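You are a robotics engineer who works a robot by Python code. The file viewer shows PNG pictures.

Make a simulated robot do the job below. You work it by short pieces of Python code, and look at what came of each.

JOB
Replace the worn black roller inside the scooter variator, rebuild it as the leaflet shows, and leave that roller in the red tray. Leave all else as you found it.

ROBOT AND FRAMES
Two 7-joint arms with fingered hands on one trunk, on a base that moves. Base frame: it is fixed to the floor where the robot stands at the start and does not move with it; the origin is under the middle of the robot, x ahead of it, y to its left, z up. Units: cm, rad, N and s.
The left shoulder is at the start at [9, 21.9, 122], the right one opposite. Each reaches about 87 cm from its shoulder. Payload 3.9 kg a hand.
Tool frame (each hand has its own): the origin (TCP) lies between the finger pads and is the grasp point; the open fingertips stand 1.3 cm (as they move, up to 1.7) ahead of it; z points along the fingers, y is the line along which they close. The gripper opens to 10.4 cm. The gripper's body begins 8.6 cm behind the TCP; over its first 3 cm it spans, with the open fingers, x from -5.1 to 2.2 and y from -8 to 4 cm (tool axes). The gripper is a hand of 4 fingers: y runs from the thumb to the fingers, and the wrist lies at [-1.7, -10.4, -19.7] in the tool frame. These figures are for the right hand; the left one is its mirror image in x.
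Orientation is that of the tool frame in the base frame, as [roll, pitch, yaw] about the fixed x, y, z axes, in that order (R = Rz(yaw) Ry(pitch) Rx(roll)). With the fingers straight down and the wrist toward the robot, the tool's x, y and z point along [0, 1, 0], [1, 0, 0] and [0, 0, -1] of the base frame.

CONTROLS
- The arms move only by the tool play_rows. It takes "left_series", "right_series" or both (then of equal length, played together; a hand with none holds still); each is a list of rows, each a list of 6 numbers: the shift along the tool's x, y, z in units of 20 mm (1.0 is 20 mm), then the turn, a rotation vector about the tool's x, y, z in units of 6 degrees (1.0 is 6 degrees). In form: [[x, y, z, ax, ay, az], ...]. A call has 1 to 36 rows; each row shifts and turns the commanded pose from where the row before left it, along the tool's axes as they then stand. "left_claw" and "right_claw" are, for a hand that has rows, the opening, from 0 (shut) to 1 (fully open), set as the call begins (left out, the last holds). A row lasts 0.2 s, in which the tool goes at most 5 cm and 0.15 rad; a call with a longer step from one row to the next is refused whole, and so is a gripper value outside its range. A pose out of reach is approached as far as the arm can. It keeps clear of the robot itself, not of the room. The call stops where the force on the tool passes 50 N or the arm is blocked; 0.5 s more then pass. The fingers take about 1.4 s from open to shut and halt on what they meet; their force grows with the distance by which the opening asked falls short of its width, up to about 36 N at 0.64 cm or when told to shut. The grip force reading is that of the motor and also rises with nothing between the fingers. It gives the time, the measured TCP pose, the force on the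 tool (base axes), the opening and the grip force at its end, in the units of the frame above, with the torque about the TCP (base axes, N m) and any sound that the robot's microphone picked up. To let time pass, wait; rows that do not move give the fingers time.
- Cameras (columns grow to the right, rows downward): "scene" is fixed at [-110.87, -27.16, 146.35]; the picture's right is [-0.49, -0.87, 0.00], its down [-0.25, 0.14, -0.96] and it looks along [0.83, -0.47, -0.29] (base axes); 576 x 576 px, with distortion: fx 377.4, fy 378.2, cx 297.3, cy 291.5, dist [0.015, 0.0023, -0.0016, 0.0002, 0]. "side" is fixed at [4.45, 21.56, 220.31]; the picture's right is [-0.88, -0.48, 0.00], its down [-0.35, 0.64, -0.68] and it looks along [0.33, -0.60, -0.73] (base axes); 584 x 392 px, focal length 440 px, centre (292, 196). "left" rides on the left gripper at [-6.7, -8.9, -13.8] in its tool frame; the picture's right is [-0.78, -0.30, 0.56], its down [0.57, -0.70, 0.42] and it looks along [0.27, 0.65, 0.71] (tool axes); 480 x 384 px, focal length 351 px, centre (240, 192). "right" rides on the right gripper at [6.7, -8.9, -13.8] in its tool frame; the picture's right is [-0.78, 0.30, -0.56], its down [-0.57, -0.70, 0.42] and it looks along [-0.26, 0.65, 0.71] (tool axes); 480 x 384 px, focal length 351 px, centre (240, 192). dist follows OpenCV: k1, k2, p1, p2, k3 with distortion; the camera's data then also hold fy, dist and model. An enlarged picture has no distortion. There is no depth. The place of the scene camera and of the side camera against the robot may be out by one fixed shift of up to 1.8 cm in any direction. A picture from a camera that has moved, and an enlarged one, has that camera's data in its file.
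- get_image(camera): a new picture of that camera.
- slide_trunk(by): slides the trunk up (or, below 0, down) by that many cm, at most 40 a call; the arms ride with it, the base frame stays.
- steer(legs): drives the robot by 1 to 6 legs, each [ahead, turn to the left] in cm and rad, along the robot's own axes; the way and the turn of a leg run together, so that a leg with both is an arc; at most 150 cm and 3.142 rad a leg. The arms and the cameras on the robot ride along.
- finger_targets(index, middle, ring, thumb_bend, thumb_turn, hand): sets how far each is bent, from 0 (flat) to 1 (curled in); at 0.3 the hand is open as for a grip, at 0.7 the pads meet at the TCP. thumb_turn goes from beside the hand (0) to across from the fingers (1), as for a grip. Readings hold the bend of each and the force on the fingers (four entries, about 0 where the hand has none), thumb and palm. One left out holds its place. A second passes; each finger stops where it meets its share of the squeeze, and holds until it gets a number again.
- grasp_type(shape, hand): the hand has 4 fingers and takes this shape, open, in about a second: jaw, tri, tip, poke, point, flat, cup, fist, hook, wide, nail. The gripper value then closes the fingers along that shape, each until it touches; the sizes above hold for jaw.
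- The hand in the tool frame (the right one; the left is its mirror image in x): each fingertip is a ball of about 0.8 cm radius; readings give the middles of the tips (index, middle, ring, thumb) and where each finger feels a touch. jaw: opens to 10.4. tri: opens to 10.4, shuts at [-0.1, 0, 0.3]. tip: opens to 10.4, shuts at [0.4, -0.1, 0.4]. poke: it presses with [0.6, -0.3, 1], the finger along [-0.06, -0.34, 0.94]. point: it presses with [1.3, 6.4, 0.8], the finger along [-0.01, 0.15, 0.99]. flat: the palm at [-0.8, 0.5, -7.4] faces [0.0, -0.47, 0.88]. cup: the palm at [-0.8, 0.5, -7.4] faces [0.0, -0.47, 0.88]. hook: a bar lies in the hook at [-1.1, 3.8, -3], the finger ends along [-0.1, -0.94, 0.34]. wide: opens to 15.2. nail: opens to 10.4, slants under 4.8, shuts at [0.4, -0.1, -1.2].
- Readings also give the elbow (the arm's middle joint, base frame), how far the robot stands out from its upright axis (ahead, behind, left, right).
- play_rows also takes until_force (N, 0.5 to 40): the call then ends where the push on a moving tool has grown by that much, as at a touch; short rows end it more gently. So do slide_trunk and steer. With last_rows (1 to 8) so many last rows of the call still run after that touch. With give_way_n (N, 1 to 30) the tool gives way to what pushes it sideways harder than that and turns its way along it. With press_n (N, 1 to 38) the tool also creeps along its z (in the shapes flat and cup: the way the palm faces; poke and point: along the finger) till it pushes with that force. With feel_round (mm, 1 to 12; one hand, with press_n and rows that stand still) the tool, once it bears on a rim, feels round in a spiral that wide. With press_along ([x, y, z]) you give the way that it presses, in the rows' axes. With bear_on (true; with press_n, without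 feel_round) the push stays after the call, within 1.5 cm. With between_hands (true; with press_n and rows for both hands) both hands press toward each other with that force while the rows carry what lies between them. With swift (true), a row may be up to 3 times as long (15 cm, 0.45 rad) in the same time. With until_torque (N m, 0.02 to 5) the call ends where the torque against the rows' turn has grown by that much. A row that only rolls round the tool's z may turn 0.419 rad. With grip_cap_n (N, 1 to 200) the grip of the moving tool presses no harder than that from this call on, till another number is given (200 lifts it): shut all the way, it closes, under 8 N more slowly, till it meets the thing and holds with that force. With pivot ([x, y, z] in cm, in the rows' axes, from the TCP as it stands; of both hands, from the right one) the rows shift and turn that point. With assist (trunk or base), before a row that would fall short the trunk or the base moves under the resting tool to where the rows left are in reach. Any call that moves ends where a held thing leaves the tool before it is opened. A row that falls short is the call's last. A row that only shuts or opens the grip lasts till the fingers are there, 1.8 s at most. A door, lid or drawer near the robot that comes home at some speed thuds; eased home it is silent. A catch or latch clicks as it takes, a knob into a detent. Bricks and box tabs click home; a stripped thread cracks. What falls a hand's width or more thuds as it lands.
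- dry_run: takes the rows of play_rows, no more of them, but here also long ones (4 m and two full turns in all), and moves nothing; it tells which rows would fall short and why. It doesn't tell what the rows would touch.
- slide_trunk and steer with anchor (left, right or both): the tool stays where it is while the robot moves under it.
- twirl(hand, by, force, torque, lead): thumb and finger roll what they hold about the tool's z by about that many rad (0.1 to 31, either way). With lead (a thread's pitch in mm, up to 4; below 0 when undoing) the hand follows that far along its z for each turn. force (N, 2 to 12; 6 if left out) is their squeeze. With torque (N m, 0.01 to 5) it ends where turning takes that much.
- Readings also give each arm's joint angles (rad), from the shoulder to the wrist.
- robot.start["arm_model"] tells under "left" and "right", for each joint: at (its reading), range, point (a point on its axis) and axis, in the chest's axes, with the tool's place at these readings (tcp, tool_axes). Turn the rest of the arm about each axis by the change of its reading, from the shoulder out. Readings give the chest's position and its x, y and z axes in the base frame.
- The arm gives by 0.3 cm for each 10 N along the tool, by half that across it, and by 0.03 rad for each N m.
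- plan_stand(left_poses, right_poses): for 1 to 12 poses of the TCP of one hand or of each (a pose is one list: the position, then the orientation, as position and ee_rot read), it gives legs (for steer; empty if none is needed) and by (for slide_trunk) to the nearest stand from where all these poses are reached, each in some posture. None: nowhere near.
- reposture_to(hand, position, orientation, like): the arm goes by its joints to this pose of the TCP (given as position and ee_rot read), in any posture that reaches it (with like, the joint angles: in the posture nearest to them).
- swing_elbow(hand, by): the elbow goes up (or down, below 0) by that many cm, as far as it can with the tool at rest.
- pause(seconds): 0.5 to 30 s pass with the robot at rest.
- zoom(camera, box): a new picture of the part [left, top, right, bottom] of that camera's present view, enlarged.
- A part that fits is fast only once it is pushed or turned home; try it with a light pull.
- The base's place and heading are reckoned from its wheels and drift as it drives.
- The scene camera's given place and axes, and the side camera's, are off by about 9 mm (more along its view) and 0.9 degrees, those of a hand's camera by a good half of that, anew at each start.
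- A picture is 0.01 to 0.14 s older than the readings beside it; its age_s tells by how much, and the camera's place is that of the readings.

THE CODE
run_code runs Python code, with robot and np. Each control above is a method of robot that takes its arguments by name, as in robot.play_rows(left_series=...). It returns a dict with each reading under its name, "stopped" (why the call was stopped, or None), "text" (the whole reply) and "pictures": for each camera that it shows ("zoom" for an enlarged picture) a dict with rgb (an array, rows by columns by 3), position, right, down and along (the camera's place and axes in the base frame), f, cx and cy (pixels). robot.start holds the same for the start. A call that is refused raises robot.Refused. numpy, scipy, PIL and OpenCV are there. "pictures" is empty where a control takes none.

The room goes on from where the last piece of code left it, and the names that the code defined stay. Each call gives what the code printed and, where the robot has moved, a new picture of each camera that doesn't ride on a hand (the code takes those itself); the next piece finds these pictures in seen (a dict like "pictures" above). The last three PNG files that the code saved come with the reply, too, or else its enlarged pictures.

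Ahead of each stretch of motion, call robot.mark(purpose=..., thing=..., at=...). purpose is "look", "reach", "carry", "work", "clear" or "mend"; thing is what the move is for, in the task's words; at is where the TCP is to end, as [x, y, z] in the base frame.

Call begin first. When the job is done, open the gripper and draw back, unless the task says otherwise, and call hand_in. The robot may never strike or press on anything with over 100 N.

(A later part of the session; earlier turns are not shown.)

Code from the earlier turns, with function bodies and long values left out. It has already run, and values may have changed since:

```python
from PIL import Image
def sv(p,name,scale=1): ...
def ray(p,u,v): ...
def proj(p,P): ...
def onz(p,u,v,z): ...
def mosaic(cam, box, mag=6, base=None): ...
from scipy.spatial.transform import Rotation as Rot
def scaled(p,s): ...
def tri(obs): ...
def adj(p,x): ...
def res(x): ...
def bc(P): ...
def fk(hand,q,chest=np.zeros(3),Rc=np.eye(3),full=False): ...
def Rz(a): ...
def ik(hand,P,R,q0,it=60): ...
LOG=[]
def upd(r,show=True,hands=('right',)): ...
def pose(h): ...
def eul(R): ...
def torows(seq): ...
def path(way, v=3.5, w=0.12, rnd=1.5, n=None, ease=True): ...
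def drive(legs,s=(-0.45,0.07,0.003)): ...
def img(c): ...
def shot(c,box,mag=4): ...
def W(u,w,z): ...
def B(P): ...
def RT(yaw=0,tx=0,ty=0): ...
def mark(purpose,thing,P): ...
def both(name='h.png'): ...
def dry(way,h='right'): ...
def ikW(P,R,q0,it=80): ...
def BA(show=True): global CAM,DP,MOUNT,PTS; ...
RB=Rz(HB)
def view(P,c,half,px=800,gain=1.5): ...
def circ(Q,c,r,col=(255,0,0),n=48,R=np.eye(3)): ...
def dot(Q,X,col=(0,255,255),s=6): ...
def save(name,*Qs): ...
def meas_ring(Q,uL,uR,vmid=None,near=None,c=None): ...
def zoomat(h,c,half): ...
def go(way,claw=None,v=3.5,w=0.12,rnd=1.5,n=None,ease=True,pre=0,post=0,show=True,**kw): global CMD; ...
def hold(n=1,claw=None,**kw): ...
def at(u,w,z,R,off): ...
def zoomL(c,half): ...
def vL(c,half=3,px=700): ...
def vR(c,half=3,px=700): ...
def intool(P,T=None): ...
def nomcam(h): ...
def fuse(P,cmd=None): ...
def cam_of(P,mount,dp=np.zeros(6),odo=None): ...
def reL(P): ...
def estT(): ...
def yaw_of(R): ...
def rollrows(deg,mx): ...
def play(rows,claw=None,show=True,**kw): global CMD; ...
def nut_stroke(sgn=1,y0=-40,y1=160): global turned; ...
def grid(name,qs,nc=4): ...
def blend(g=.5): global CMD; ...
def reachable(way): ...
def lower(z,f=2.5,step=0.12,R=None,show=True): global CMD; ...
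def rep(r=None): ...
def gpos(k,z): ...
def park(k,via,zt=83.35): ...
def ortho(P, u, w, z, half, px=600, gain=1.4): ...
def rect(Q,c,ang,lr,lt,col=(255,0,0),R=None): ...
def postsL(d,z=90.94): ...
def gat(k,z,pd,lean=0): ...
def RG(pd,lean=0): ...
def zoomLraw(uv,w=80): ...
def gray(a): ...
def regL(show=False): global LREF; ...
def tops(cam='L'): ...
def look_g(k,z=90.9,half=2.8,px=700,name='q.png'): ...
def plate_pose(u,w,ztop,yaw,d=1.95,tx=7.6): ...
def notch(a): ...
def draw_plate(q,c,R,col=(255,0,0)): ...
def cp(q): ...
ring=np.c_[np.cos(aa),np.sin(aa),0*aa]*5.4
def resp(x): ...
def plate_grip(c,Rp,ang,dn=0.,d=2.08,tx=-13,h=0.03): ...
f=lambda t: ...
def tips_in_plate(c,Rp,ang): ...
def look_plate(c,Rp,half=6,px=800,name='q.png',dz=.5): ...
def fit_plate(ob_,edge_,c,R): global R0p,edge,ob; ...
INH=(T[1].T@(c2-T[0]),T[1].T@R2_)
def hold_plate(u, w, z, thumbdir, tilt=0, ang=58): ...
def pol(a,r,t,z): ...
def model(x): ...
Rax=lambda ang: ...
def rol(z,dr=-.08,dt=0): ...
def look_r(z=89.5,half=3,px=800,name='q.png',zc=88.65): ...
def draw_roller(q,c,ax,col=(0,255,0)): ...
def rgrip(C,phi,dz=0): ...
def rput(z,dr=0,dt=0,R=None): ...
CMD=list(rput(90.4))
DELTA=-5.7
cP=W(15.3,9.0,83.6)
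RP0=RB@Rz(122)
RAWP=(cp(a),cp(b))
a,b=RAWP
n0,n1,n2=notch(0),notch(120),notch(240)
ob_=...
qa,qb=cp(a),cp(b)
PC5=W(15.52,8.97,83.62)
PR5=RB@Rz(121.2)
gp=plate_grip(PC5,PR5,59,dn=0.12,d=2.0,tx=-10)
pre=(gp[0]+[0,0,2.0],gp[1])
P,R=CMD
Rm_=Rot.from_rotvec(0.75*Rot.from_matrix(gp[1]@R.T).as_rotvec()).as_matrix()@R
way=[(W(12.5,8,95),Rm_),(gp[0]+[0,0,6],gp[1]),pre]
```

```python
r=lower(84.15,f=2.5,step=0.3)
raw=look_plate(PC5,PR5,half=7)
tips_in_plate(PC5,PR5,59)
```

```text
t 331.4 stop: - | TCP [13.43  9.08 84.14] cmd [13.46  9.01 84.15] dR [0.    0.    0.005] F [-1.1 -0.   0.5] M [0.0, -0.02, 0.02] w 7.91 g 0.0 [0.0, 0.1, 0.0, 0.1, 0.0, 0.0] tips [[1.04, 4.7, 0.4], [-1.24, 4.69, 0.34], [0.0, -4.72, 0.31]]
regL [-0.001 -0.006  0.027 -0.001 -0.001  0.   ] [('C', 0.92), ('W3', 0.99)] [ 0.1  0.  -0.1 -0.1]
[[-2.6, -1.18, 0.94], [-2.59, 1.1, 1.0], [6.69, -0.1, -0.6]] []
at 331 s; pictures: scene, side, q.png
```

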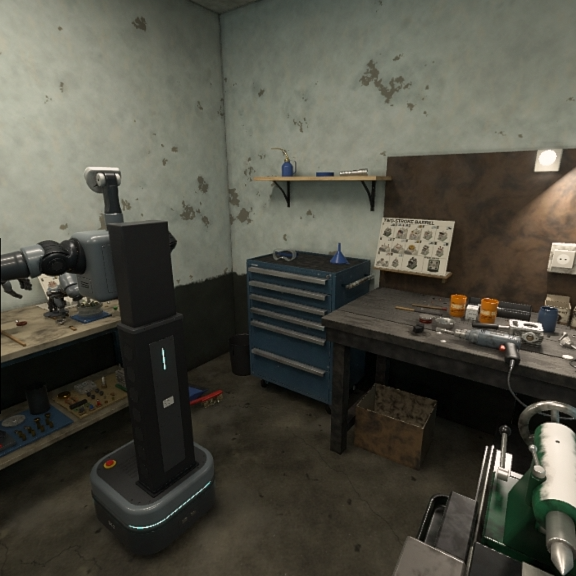

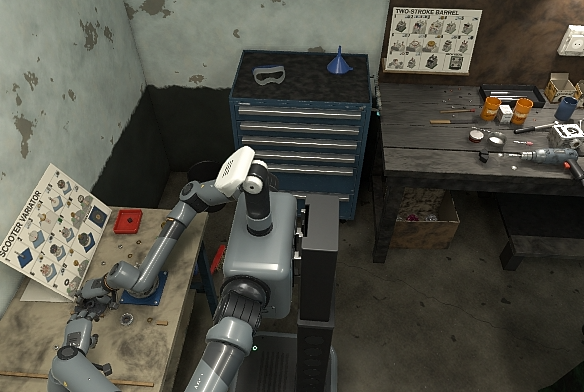

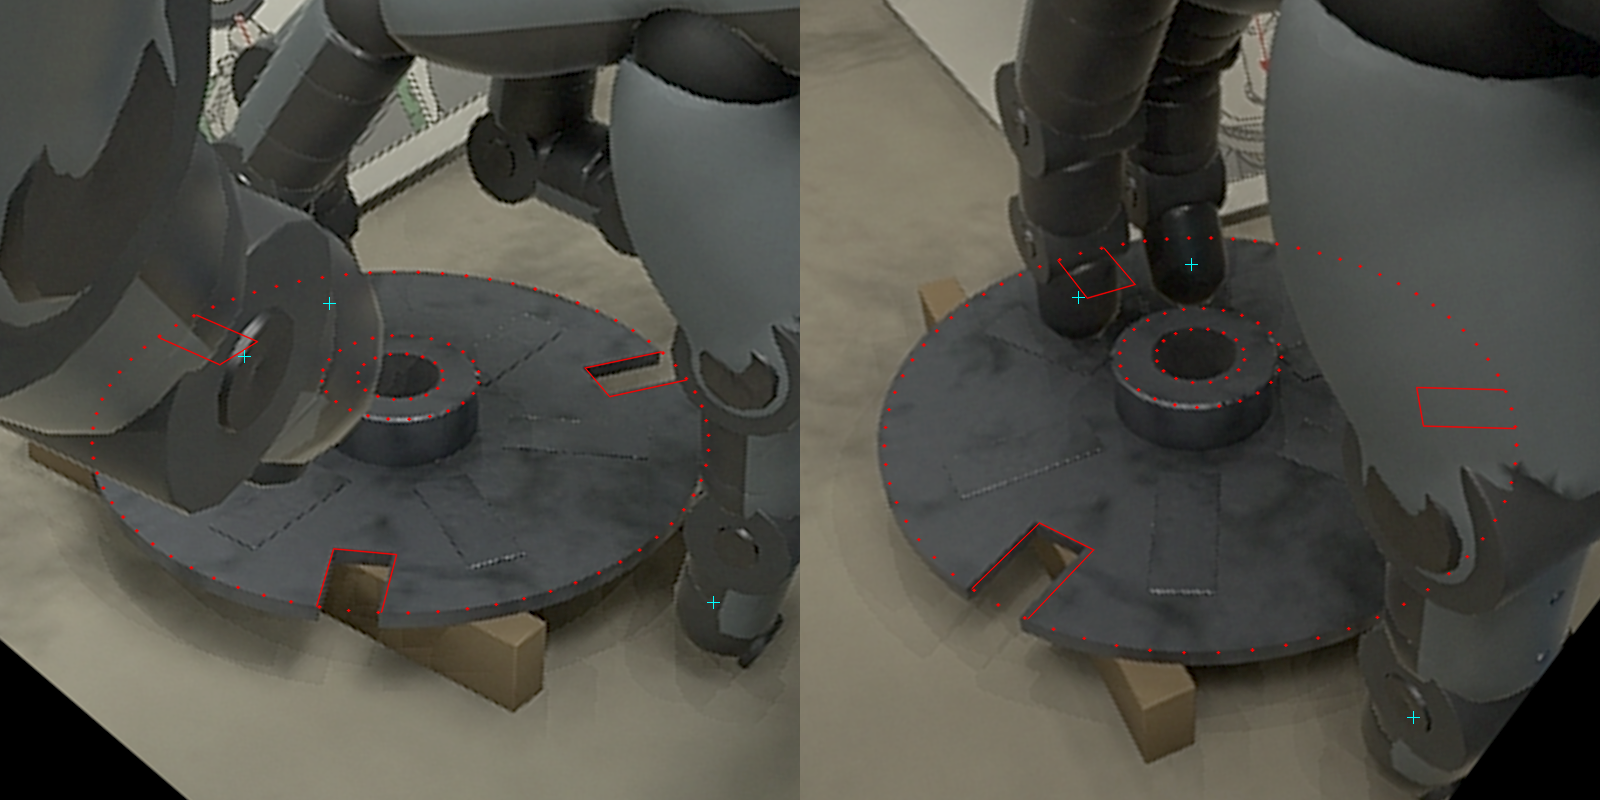

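```python
r=lower(83.93,f=2.0,step=0.11)
tips_in_plate(PC5,PR5,59)
r=play([[0.]*6],claw=0,grip_cap_n=13)
raw=look_plate(PC5,PR5,half=7)
tips_in_plate(PC5,PR5,59)
```

```text
t 332.6 stop: stopped in row 2 (right hand): the force on the tool changed by as much as  | TCP [13.42  9.12 84.13] cmd [13.46  9.01 84.13] dR [ 0.001 -0.002  0.004] F [ 0.1 -1.3  0.5] M [0.03, -0.02, 0.01] w 7.9 g 0.1 [0.0, 0.9, 0.0, 0.0, 0.0, 0.0] tips [[1.04, 4.7, 0.4], [-1.24, 4.69, 0.34], [0.0, -4.72, 0.31]]
[[-2.6, -1.21, 0.95], [-2.58, 1.07, 1.0], [6.69, -0.14, -0.62]] ['right_touch: [-, [-1.13, 4.79, 1.3], -, -]']
t 333.9 stop: - | TCP [13.38  9.05 84.28] cmd [13.46  9.01 84.13] dR [-0.001 -0.006  0.005] F [1.6 0.2 3.3] M [0.07, -0.16, 0.07] w 6.44 g 2.8 [0.2, 4.5, 0.0, 0.0, 0.0, 0.0] tips [[0.98, 3.96, 0.38], [-1.12, 3.86, 0.42], [-0.01, -4.07, 0.32]]
regL [-0.013  0.001  0.022 -0.001 -0.001  0.   ] [('C', 0.92), ('W3', 0.99)] [ 0.1  0.1 -0.1 -0.1]
[[-1.82, -1.09, 1.0], [-1.74, 1.01, 0.94], [6.08, -0.06, -0.38]] ['right_touch: [-, [-1.03, 3.77, 1.12], -, -]']
at 334 s; pictures: scene, side, q.png
```

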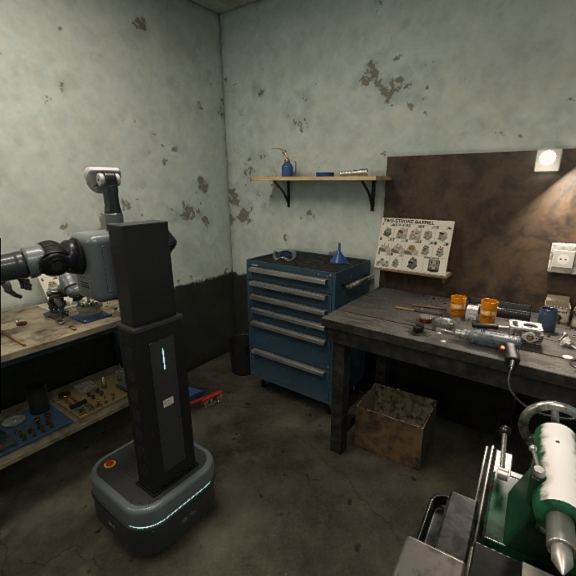

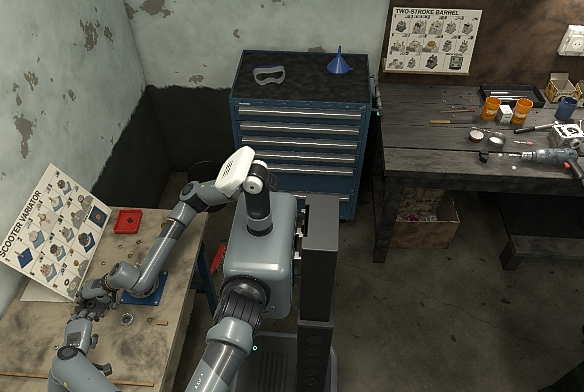

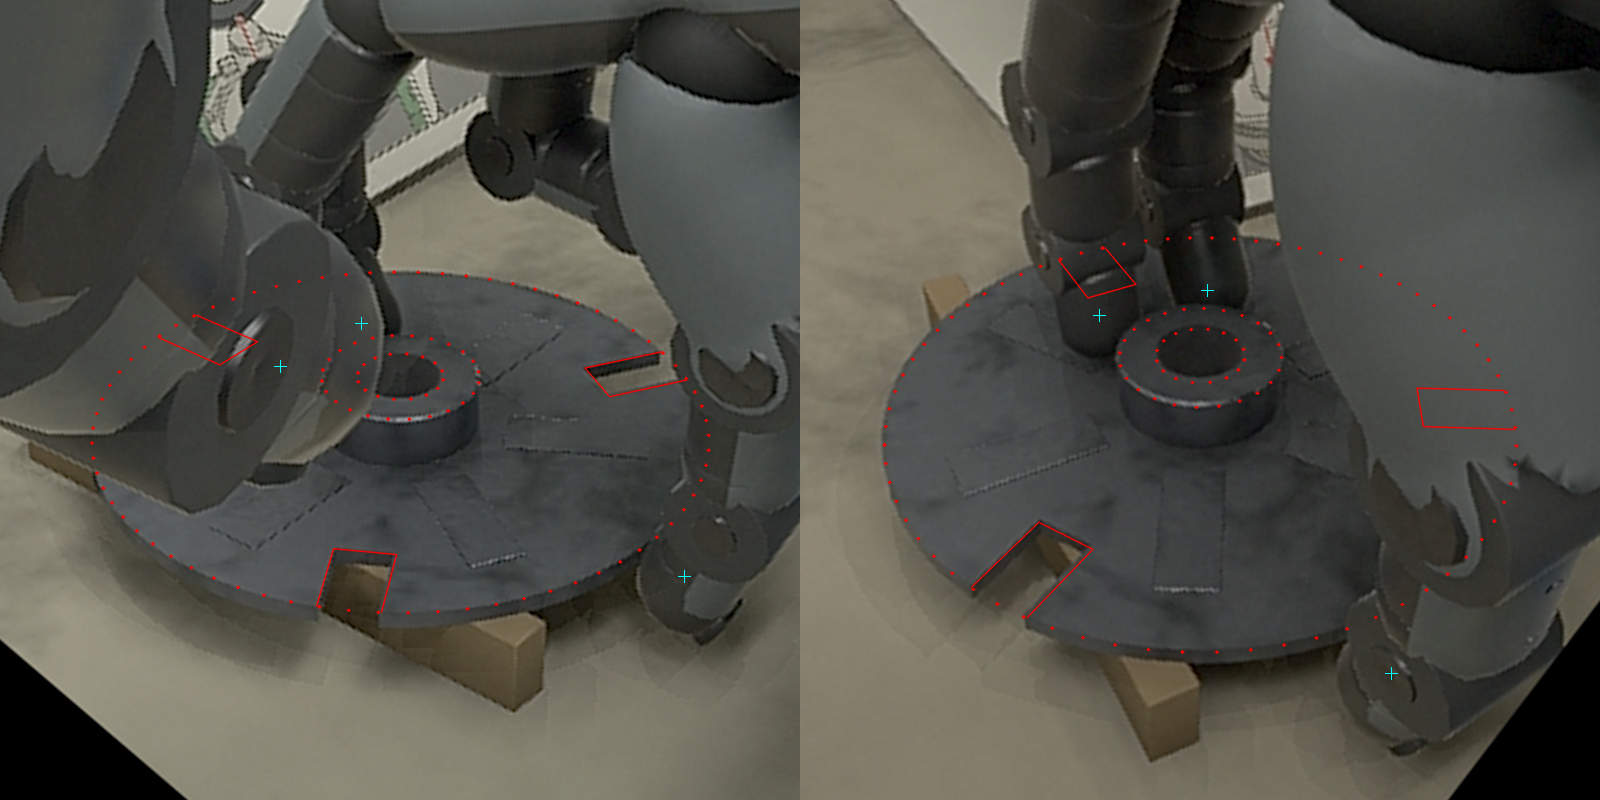

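```python
P,R=CMD;pv=np.array([0,3.9,.4])
R2n=R@Rot.from_euler('x',-2.2,degrees=True).as_matrix()
T=(P+R@pv-R2n@pv+[0,0,0.03],R2n)
print('thumb z',(T[0]+T[1]@[0,-4.0,.32])[2])
r=go([T],n=2,ease=False,post=3,claw=0,grip_cap_n=13)
raw=look_plate(PC5,PR5,half=7)
tips_in_plate(PC5,PR5,59)
```

```text
thumb z 82.85410016838715
t 335.3 stop: - | TCP [13.3   9.16 84.19] cmd [13.48  9.01 84.01] dR [ 0.    -0.001  0.002] F [-0.8 -0.8  3.7] M [-0.02, 0.06, 0.02] w 5.98 g 13.0 [5.5, 8.9, 0.0, 0.0, 14.8, 0.0] tips [[1.0, 3.85, 0.4], [-1.08, 3.78, 0.35], [-0.11, -3.81, 0.28]]
regL [-0.016 -0.013  0.032 -0.001 -0.001 -0.   ] [('C', 0.89), ('W3', 0.78)] [ 0.   0.1 -0.1 -0.2]
[[-1.63, -1.21, 0.99], [-1.55, 0.87, 1.03], [5.88, -0.09, -0.51]] ['right_touch: [[0.71, 3.45, 0.36], [-1.0, 3.39, 0.55], -, [0.01, -3.47, 0.32]]']
at 335 s; pictures: scene, side, q.png
```

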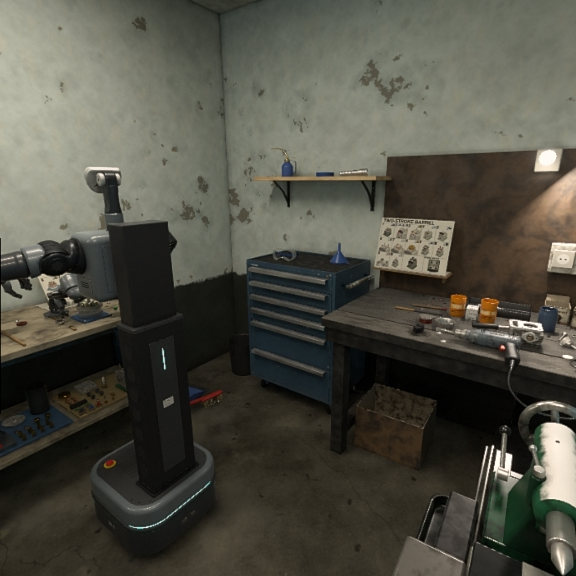

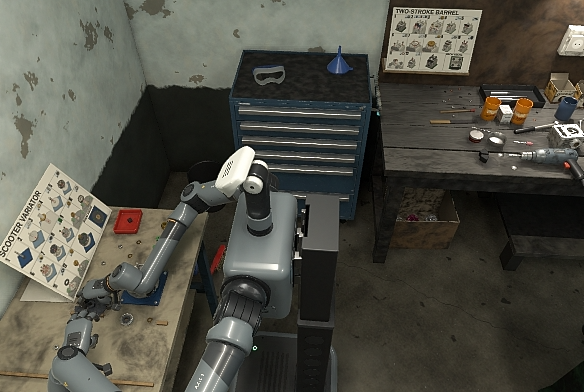

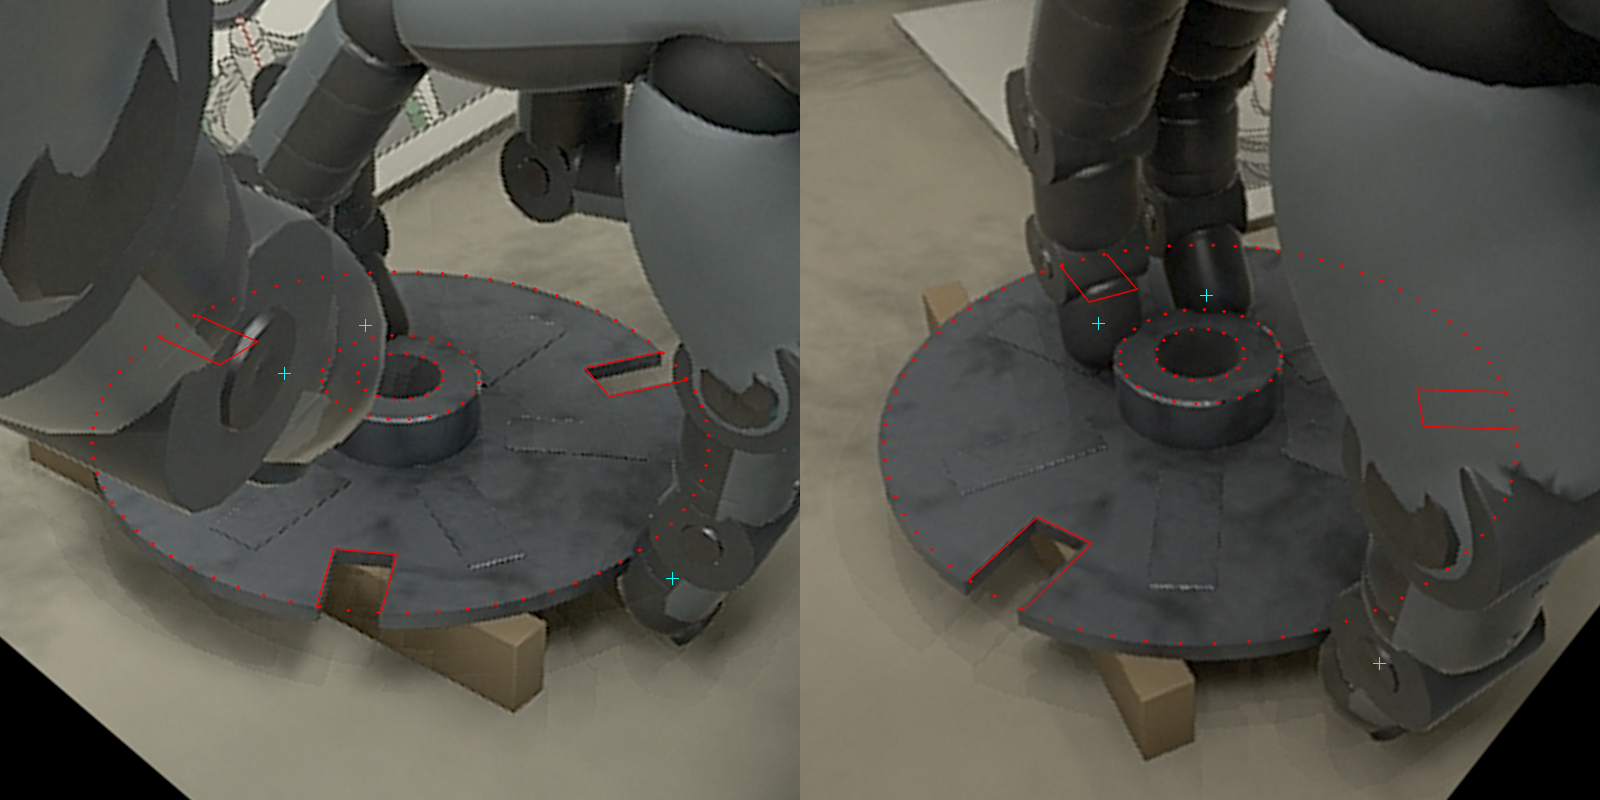

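```python
mark('carry','ramp plate',hold_plate(0,0,91,234.3,0,59)[0])
P,R=CMD
r=go([(P+[0,0,1.3],R)],n=5,ease=False,pre=2,post=2,claw=0,grip_cap_n=18)
P,R=estT()
c=PC5+[0,0,1.05]
raw=look_plate(c,PR5,half=7)
tips_in_plate(c,PR5,59)
```

```text
t 337.2 stop: - | TCP [13.42  9.03 85.16] cmd [13.48  9.01 85.31] dR [-0.002  0.     0.002] F [-0.6 -0.4 -2.9] M [-0.05, 0.07, 0.0] w 5.23 g 17.6 [7.8, 9.5, 0.0, 0.1, 14.9, 0.0] tips [[1.07, 3.54, 0.41], [-1.14, 3.6, 0.38], [0.05, -3.1, 0.16]]
regL [ 0.006 -0.     0.027 -0.001 -0.001  0.   ] [('C', 0.9), ('W3', 0.98)] [ 0.1  0.  -0.1 -0. ]
[[-1.45, -1.15, 0.83], [-1.5, 1.06, 0.88], [5.09, -0.11, -0.32]] ['right_touch: [[0.69, 3.16, 0.19], [-0.91, 3.19, 0.03], -, [0.05, -3.2, -1.48]]']
at 337 s; pictures: scene, side, q.png
```

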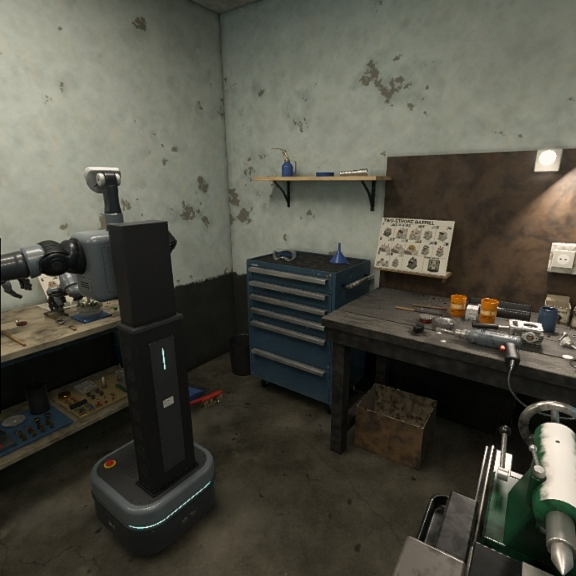

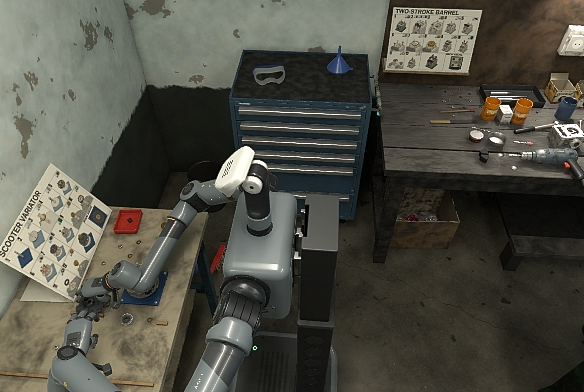

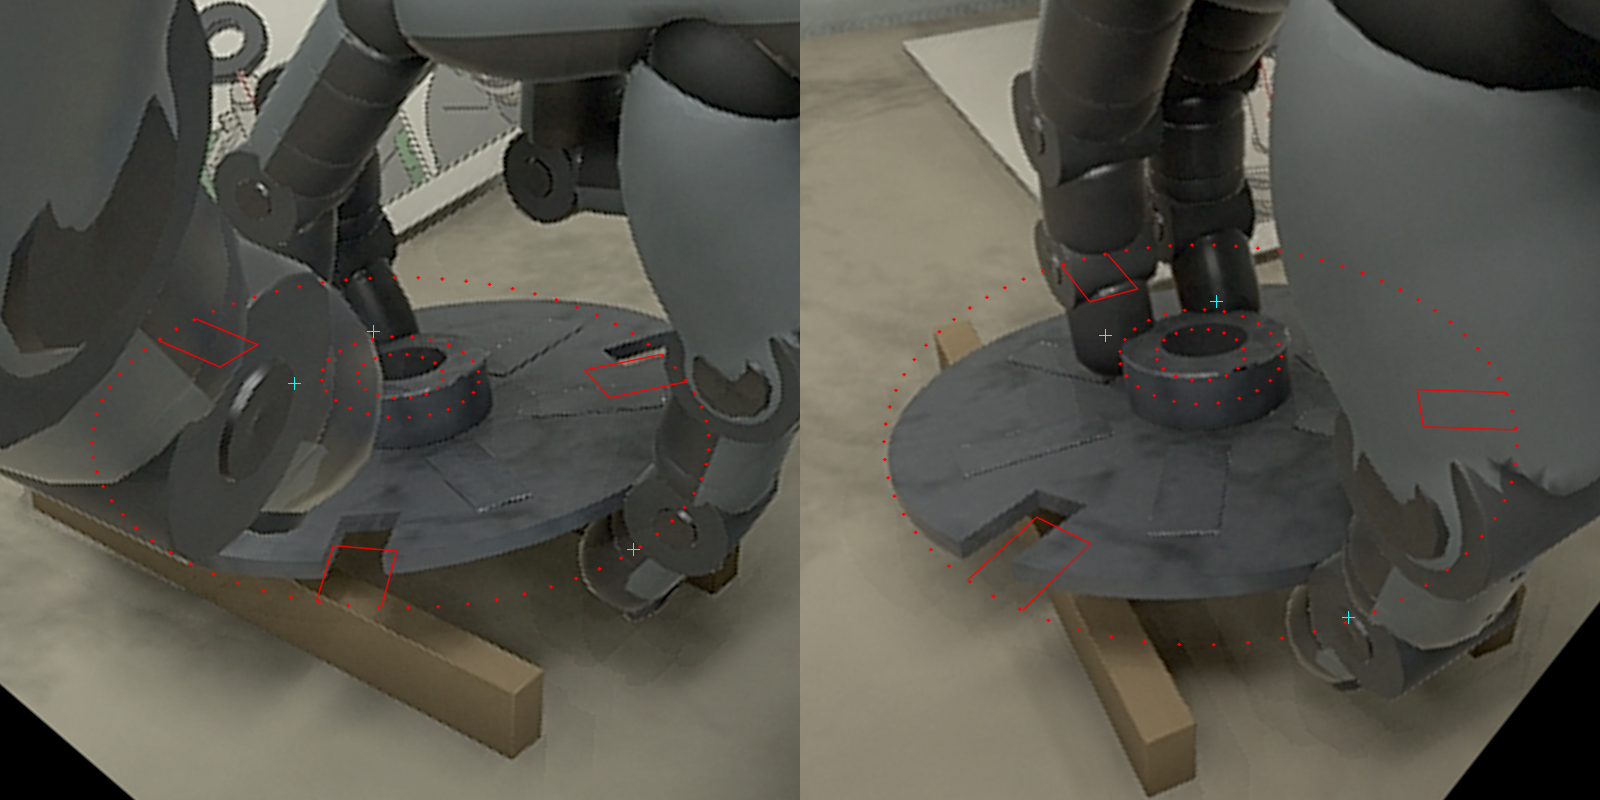

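```python
TD=240+DELTA-1
P,R=CMD
w1=hold_plate(15,8.7,89,181,6,59);w2=hold_plate(12,7,99.5,195,0,59);w3=hold_plate(1.0,0.6,99.8,TD-3,0,59);w4=hold_plate(0,0,96.6,TD,0,59)
way=[w1,w2,w3,w4]
print(reachable(way))
r=go(way,v=2.4,w=0.08,rnd=2.0)
P,R=estT();c=P+R@INH[0];Rp=R@INH[1]
raw=look_plate(c,Rp,half=6.5,dz=-0.5)
tips_in_plate(c,Rp,59)
```

```text
True
t 341.1 stop: - | TCP [-1.24 -1.21 96.37] cmd [-1.2  -1.23 96.4 ] dR [ 0.003 -0.002  0.002] F [-0.8  0.7 -2.7] M [-0.05, 0.01, 0.02] w 5.17 g 18.5 [8.0, 9.4, 0.0, 0.0, 15.5, 0.0] tips [[1.07, 3.54, 0.41], [-1.13, 3.48, 0.29], [0.01, -3.16, 0.3]]
[[-1.69, -1.17, 1.0], [-1.54, 1.03, 0.98], [4.42, -0.37, -1.84]] ['right_touch: [[0.74, 3.15, 0.18], [-0.97, 3.07, 0.21], -, [0.02, -3.14, -1.53]]']
at 341 s; pictures: scene, side, q.png
```

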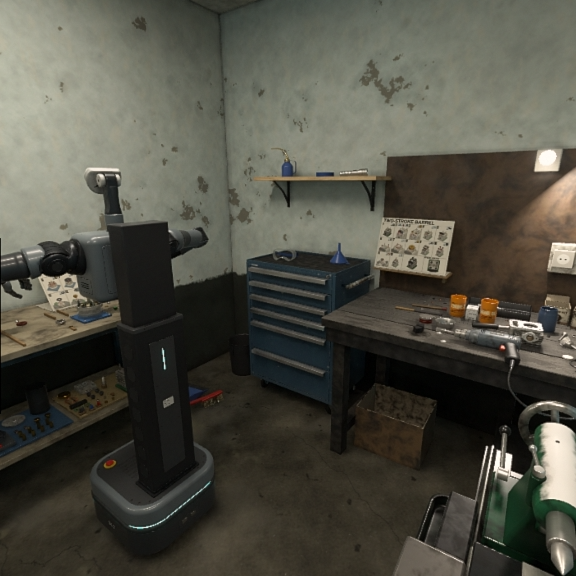

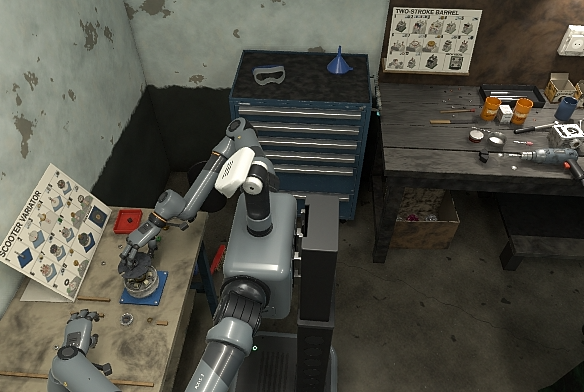

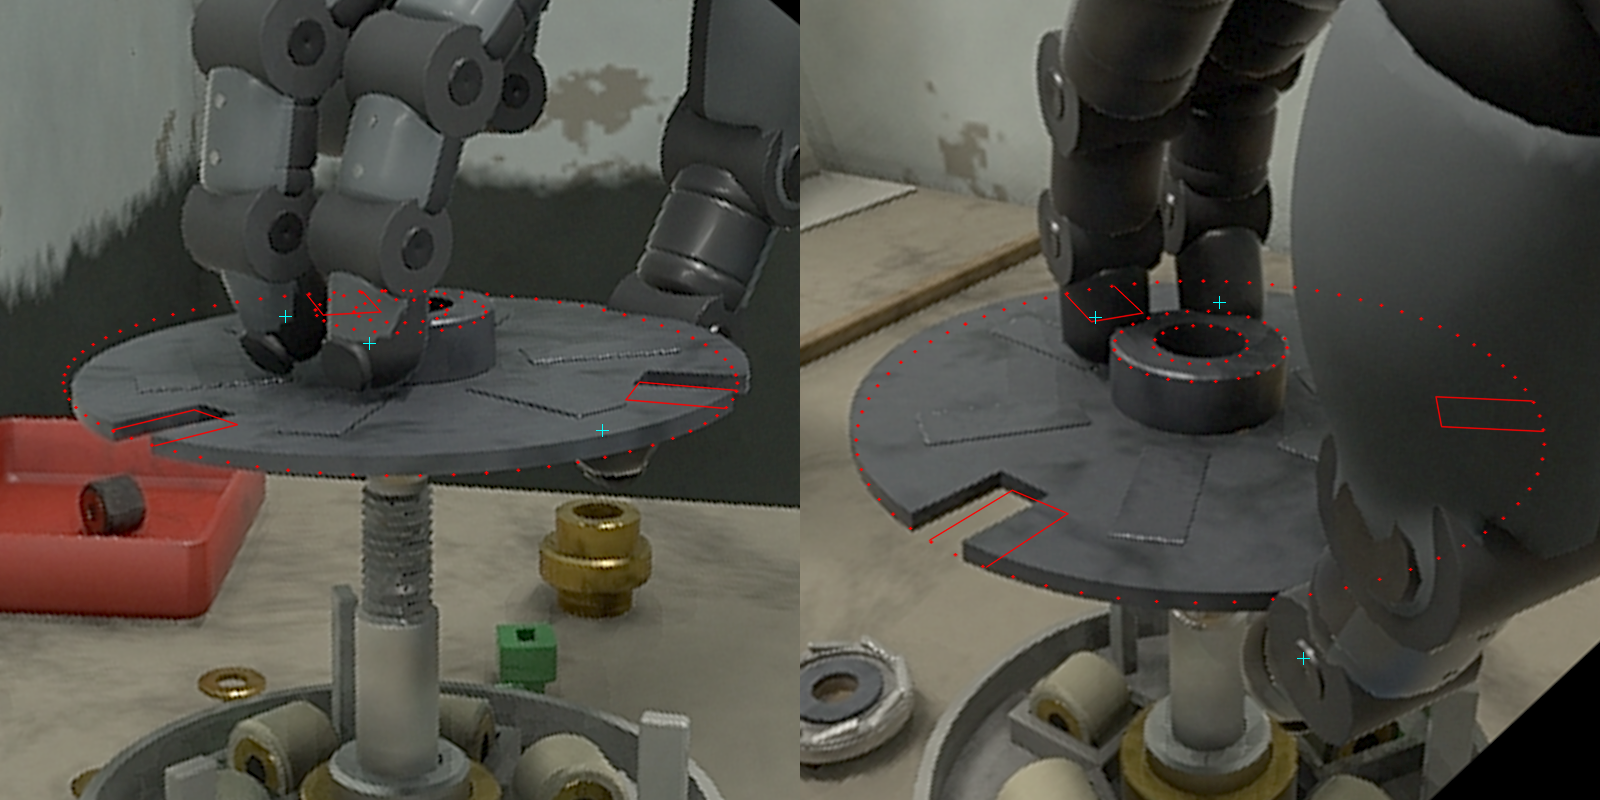

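```python
HA=vL(c+[0,0,-.5],6,1500);HBv=vR(c,6,1500)
Image.fromarray((255*(HA['rgb'][450:1150]/255.)**.75).astype(np.uint8)).save('a.png')
Image.fromarray((255*(HBv['rgb'][450:1450]/255.)**.75).astype(np.uint8)).save('b.png')
print(B(c),Rot.from_matrix(RB.T@Rp).as_euler('xyz',degrees=True))
```

```text
[-0.04843237  0.02217633 96.58020045] [ -0.18270991   0.08550888 174.41375612]
at 341 s; pictures: a.png, b.png
```

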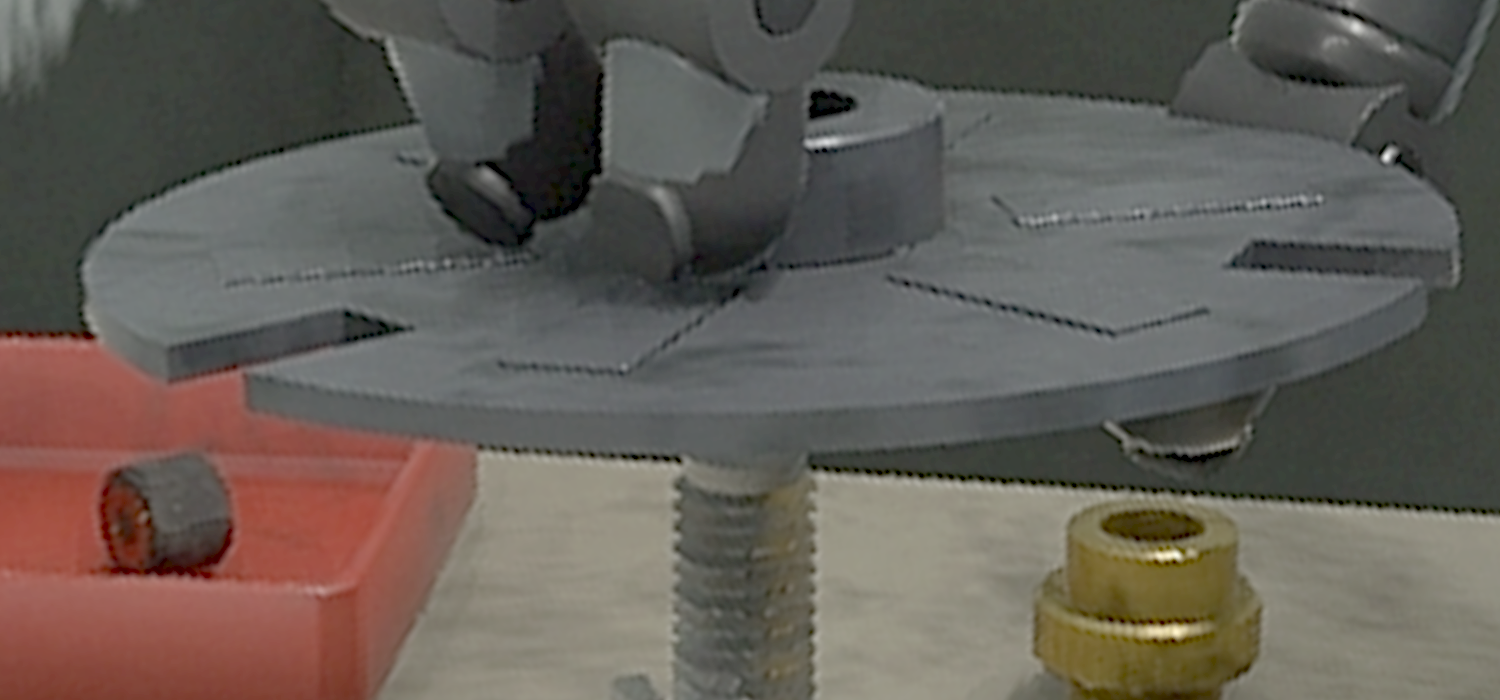

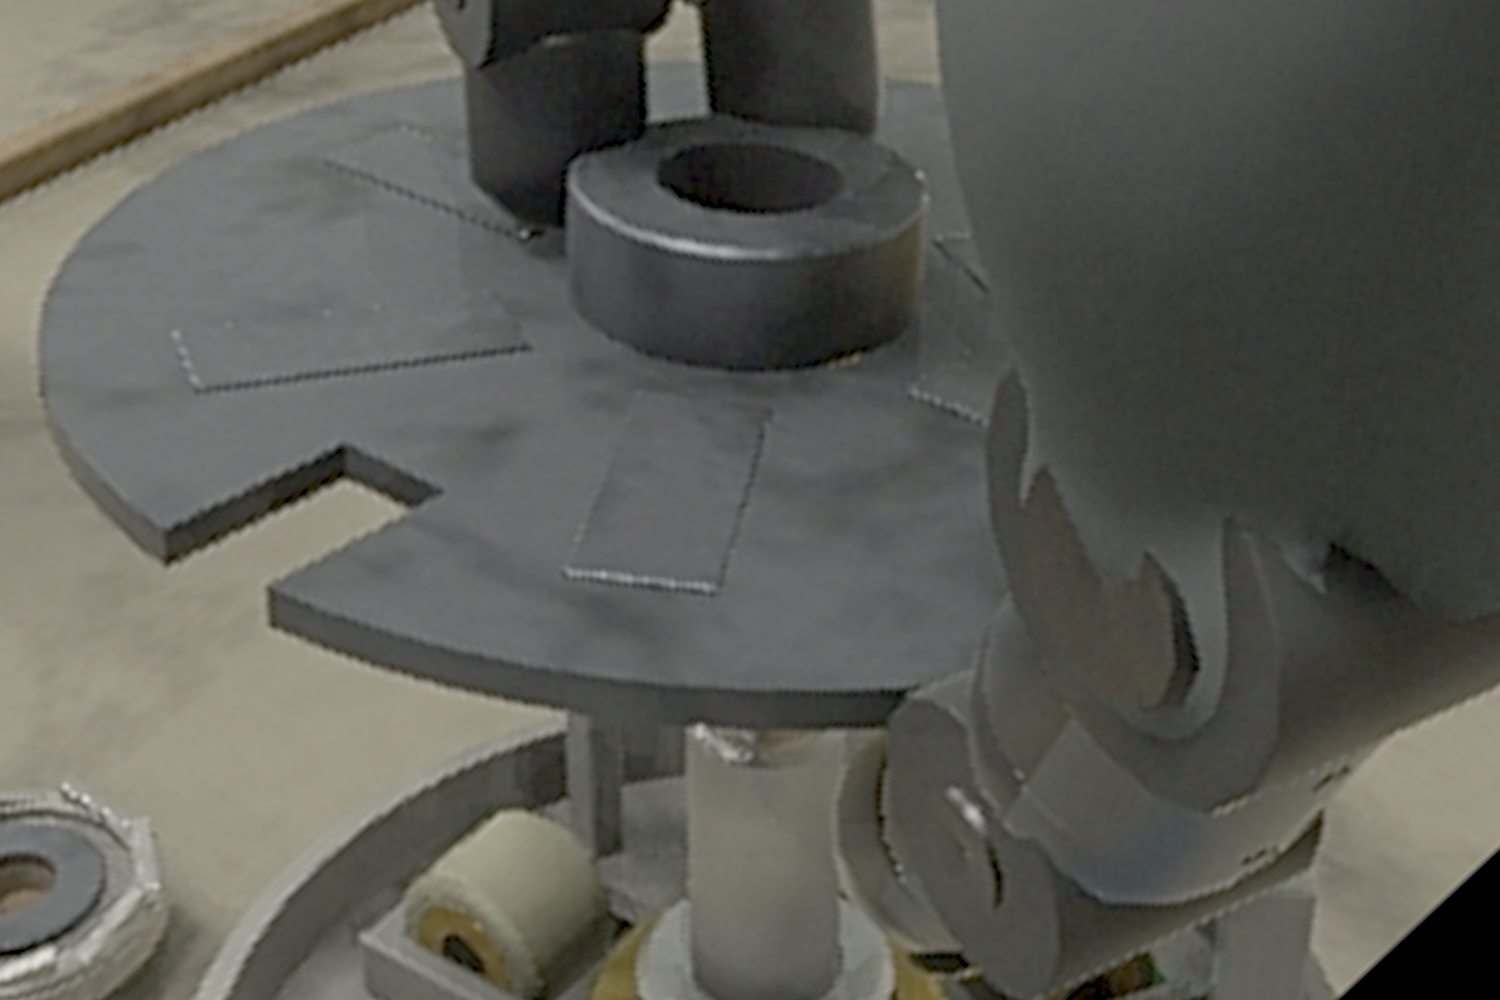

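```python
o=np.array([0,450.])
a,b=HA,HBv
def shaft_shift(q,uv,z=93.5):
    # shift camera sideways so that the shaft axis passes through pixel uv
    d=ray(q,*uv);n=np.cross(d,[0,0,1.]);n/=np.linalg.norm(n);s=n@(W(0,0,z)-q['position'])
    print('shift',round(s,3));return q|{'position':q['position']+s*n}
a2_=shaft_shift(a,np.array([745.5,600])+o);b2_=shaft_shift(b,np.array([763,850])+o)
def obs(a,b):
    ob_=[(a,n0[0],[1250,240]),(a,n0[2],[1453,250]),(a,n0[1],[1226,266]),(a,n0[3],[1423,281]),(a,n2[1],[343,308]),(a,n2[3],[166,347]),(a,n2[0],[415,328]),(a,n2[2],[245,374]),
     (b,[0,0,1],[748,177]),(b,n0[1],[343,443]),(b,n0[3],[164,531]),(b,n0[0],[443,491]),(b,n0[2],[270,585])]
    ed=[(a,p) for p in([400,127],[250,163],[130,210],[1000,89],[1150,103],[1400,167],[500,408],[750,414],[1000,396],[1250,348])]+[(b,p) for p in([300,115],[150,185],[60,270],[500,660],[700,686],[880,690],[910,85])]
    return [(q,X,np.array(uv)+o) for q,X,uv in ob_],[(q,np.array(p)+o) for q,p in ed]
print(ring.shape)
for nm,(qa,qb) in(('raw',(a,b)),('shifted',(a2_,b2_))):
    ob_,ed=obs(qa,qb)
    cF,RF=fit_plate(ob_,ed,c,Rp)
    print(nm,B(cF),'normal',RF[:,2]@RB,Rot.from_matrix(RB.T@RF).as_euler('xyz',degrees=True))
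for nm,q in(('L',a2_),('R',b2_)):
    cc,RR_=fit_plate([x for x in ob_ if x[0] is q],[x for x in ed if x[0] is q],c,Rp)
    print(nm,B(cc),'normal',RR_[:,2]@RB,Rot.from_matrix(RB.T@RR_).as_euler('xyz',degrees=True))
qa,qb=cp(a2_),cp(b2_)
for q in(qa,qb):draw_plate(q,cF,RF);circ(q,W(0,0,92.3),.7,(0,255,0))
Image.fromarray(np.vstack([qa['rgb'][450:1250],qb['rgb'][450:1450]])).save('q.png')
qs=postsL(DELTA,91.0);save('p.png',*qs)
```

```text
shift -0.006
shift -0.075
(1500, 3)
res [ 1. -5. -6. -6. -9.  1. -4. -4. -6. -0. -1.  1.  4.  4.  0. -1.  2.  2. -3.  2. -5.  0.  5.  6. -1.  6.  1.  1.  1.  0.  1.  1.  1.  1.  1.  1.  0.  2.  2.
  1.  1.  1.  3.]
raw [-0.17656895  0.00548853 96.68179038] normal [ 0.04334835 -0.03000419  0.99986032] [ -1.34813986  -2.70065566 171.85100227]
res [ 4. -3. -2. -3. -6.  3. -1. -2. -5. -0. -0.  0.  5.  4.  1. -1.  4.  0. -1.  0. -3. -2.  6.  4. -0.  4.  1.  1.  2.  1.  0.  1.  1.  1.  1.  2.  1.  2.  1.
  0.  1.  1.  4.]
shifted [-0.20068935  0.05805633 96.69105503] normal [ 0.04209676 -0.03104145  0.99988214] [ -1.40905245  -2.64245056 171.67697737]
res [ 5. -2. -1. -2. -5.  3.  0. -1. -5. -1. -1. -0.  5.  3.  1. -2.  1.  1.  1.  2.  1.  0.  1.  0.  1.  3.]
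L [-0.2138914   0.11606715 96.70504501] normal [ 0.04087025 -0.03277611  0.99987767] [ -1.52095464  -2.58537643 171.75426266]
res [-0.  4. -2. -1. -1. -4.  3.  4. -1.  1.  0.  1.  2.  1.  0.  2.  2.]
R [-0.02436626  0.20278484 96.56438461] normal [ 0.03882048 -0.03551926  0.99986567] [ -1.67670492  -2.5030136  171.37579201]
at 341 s; pictures: q.png, p.png
```

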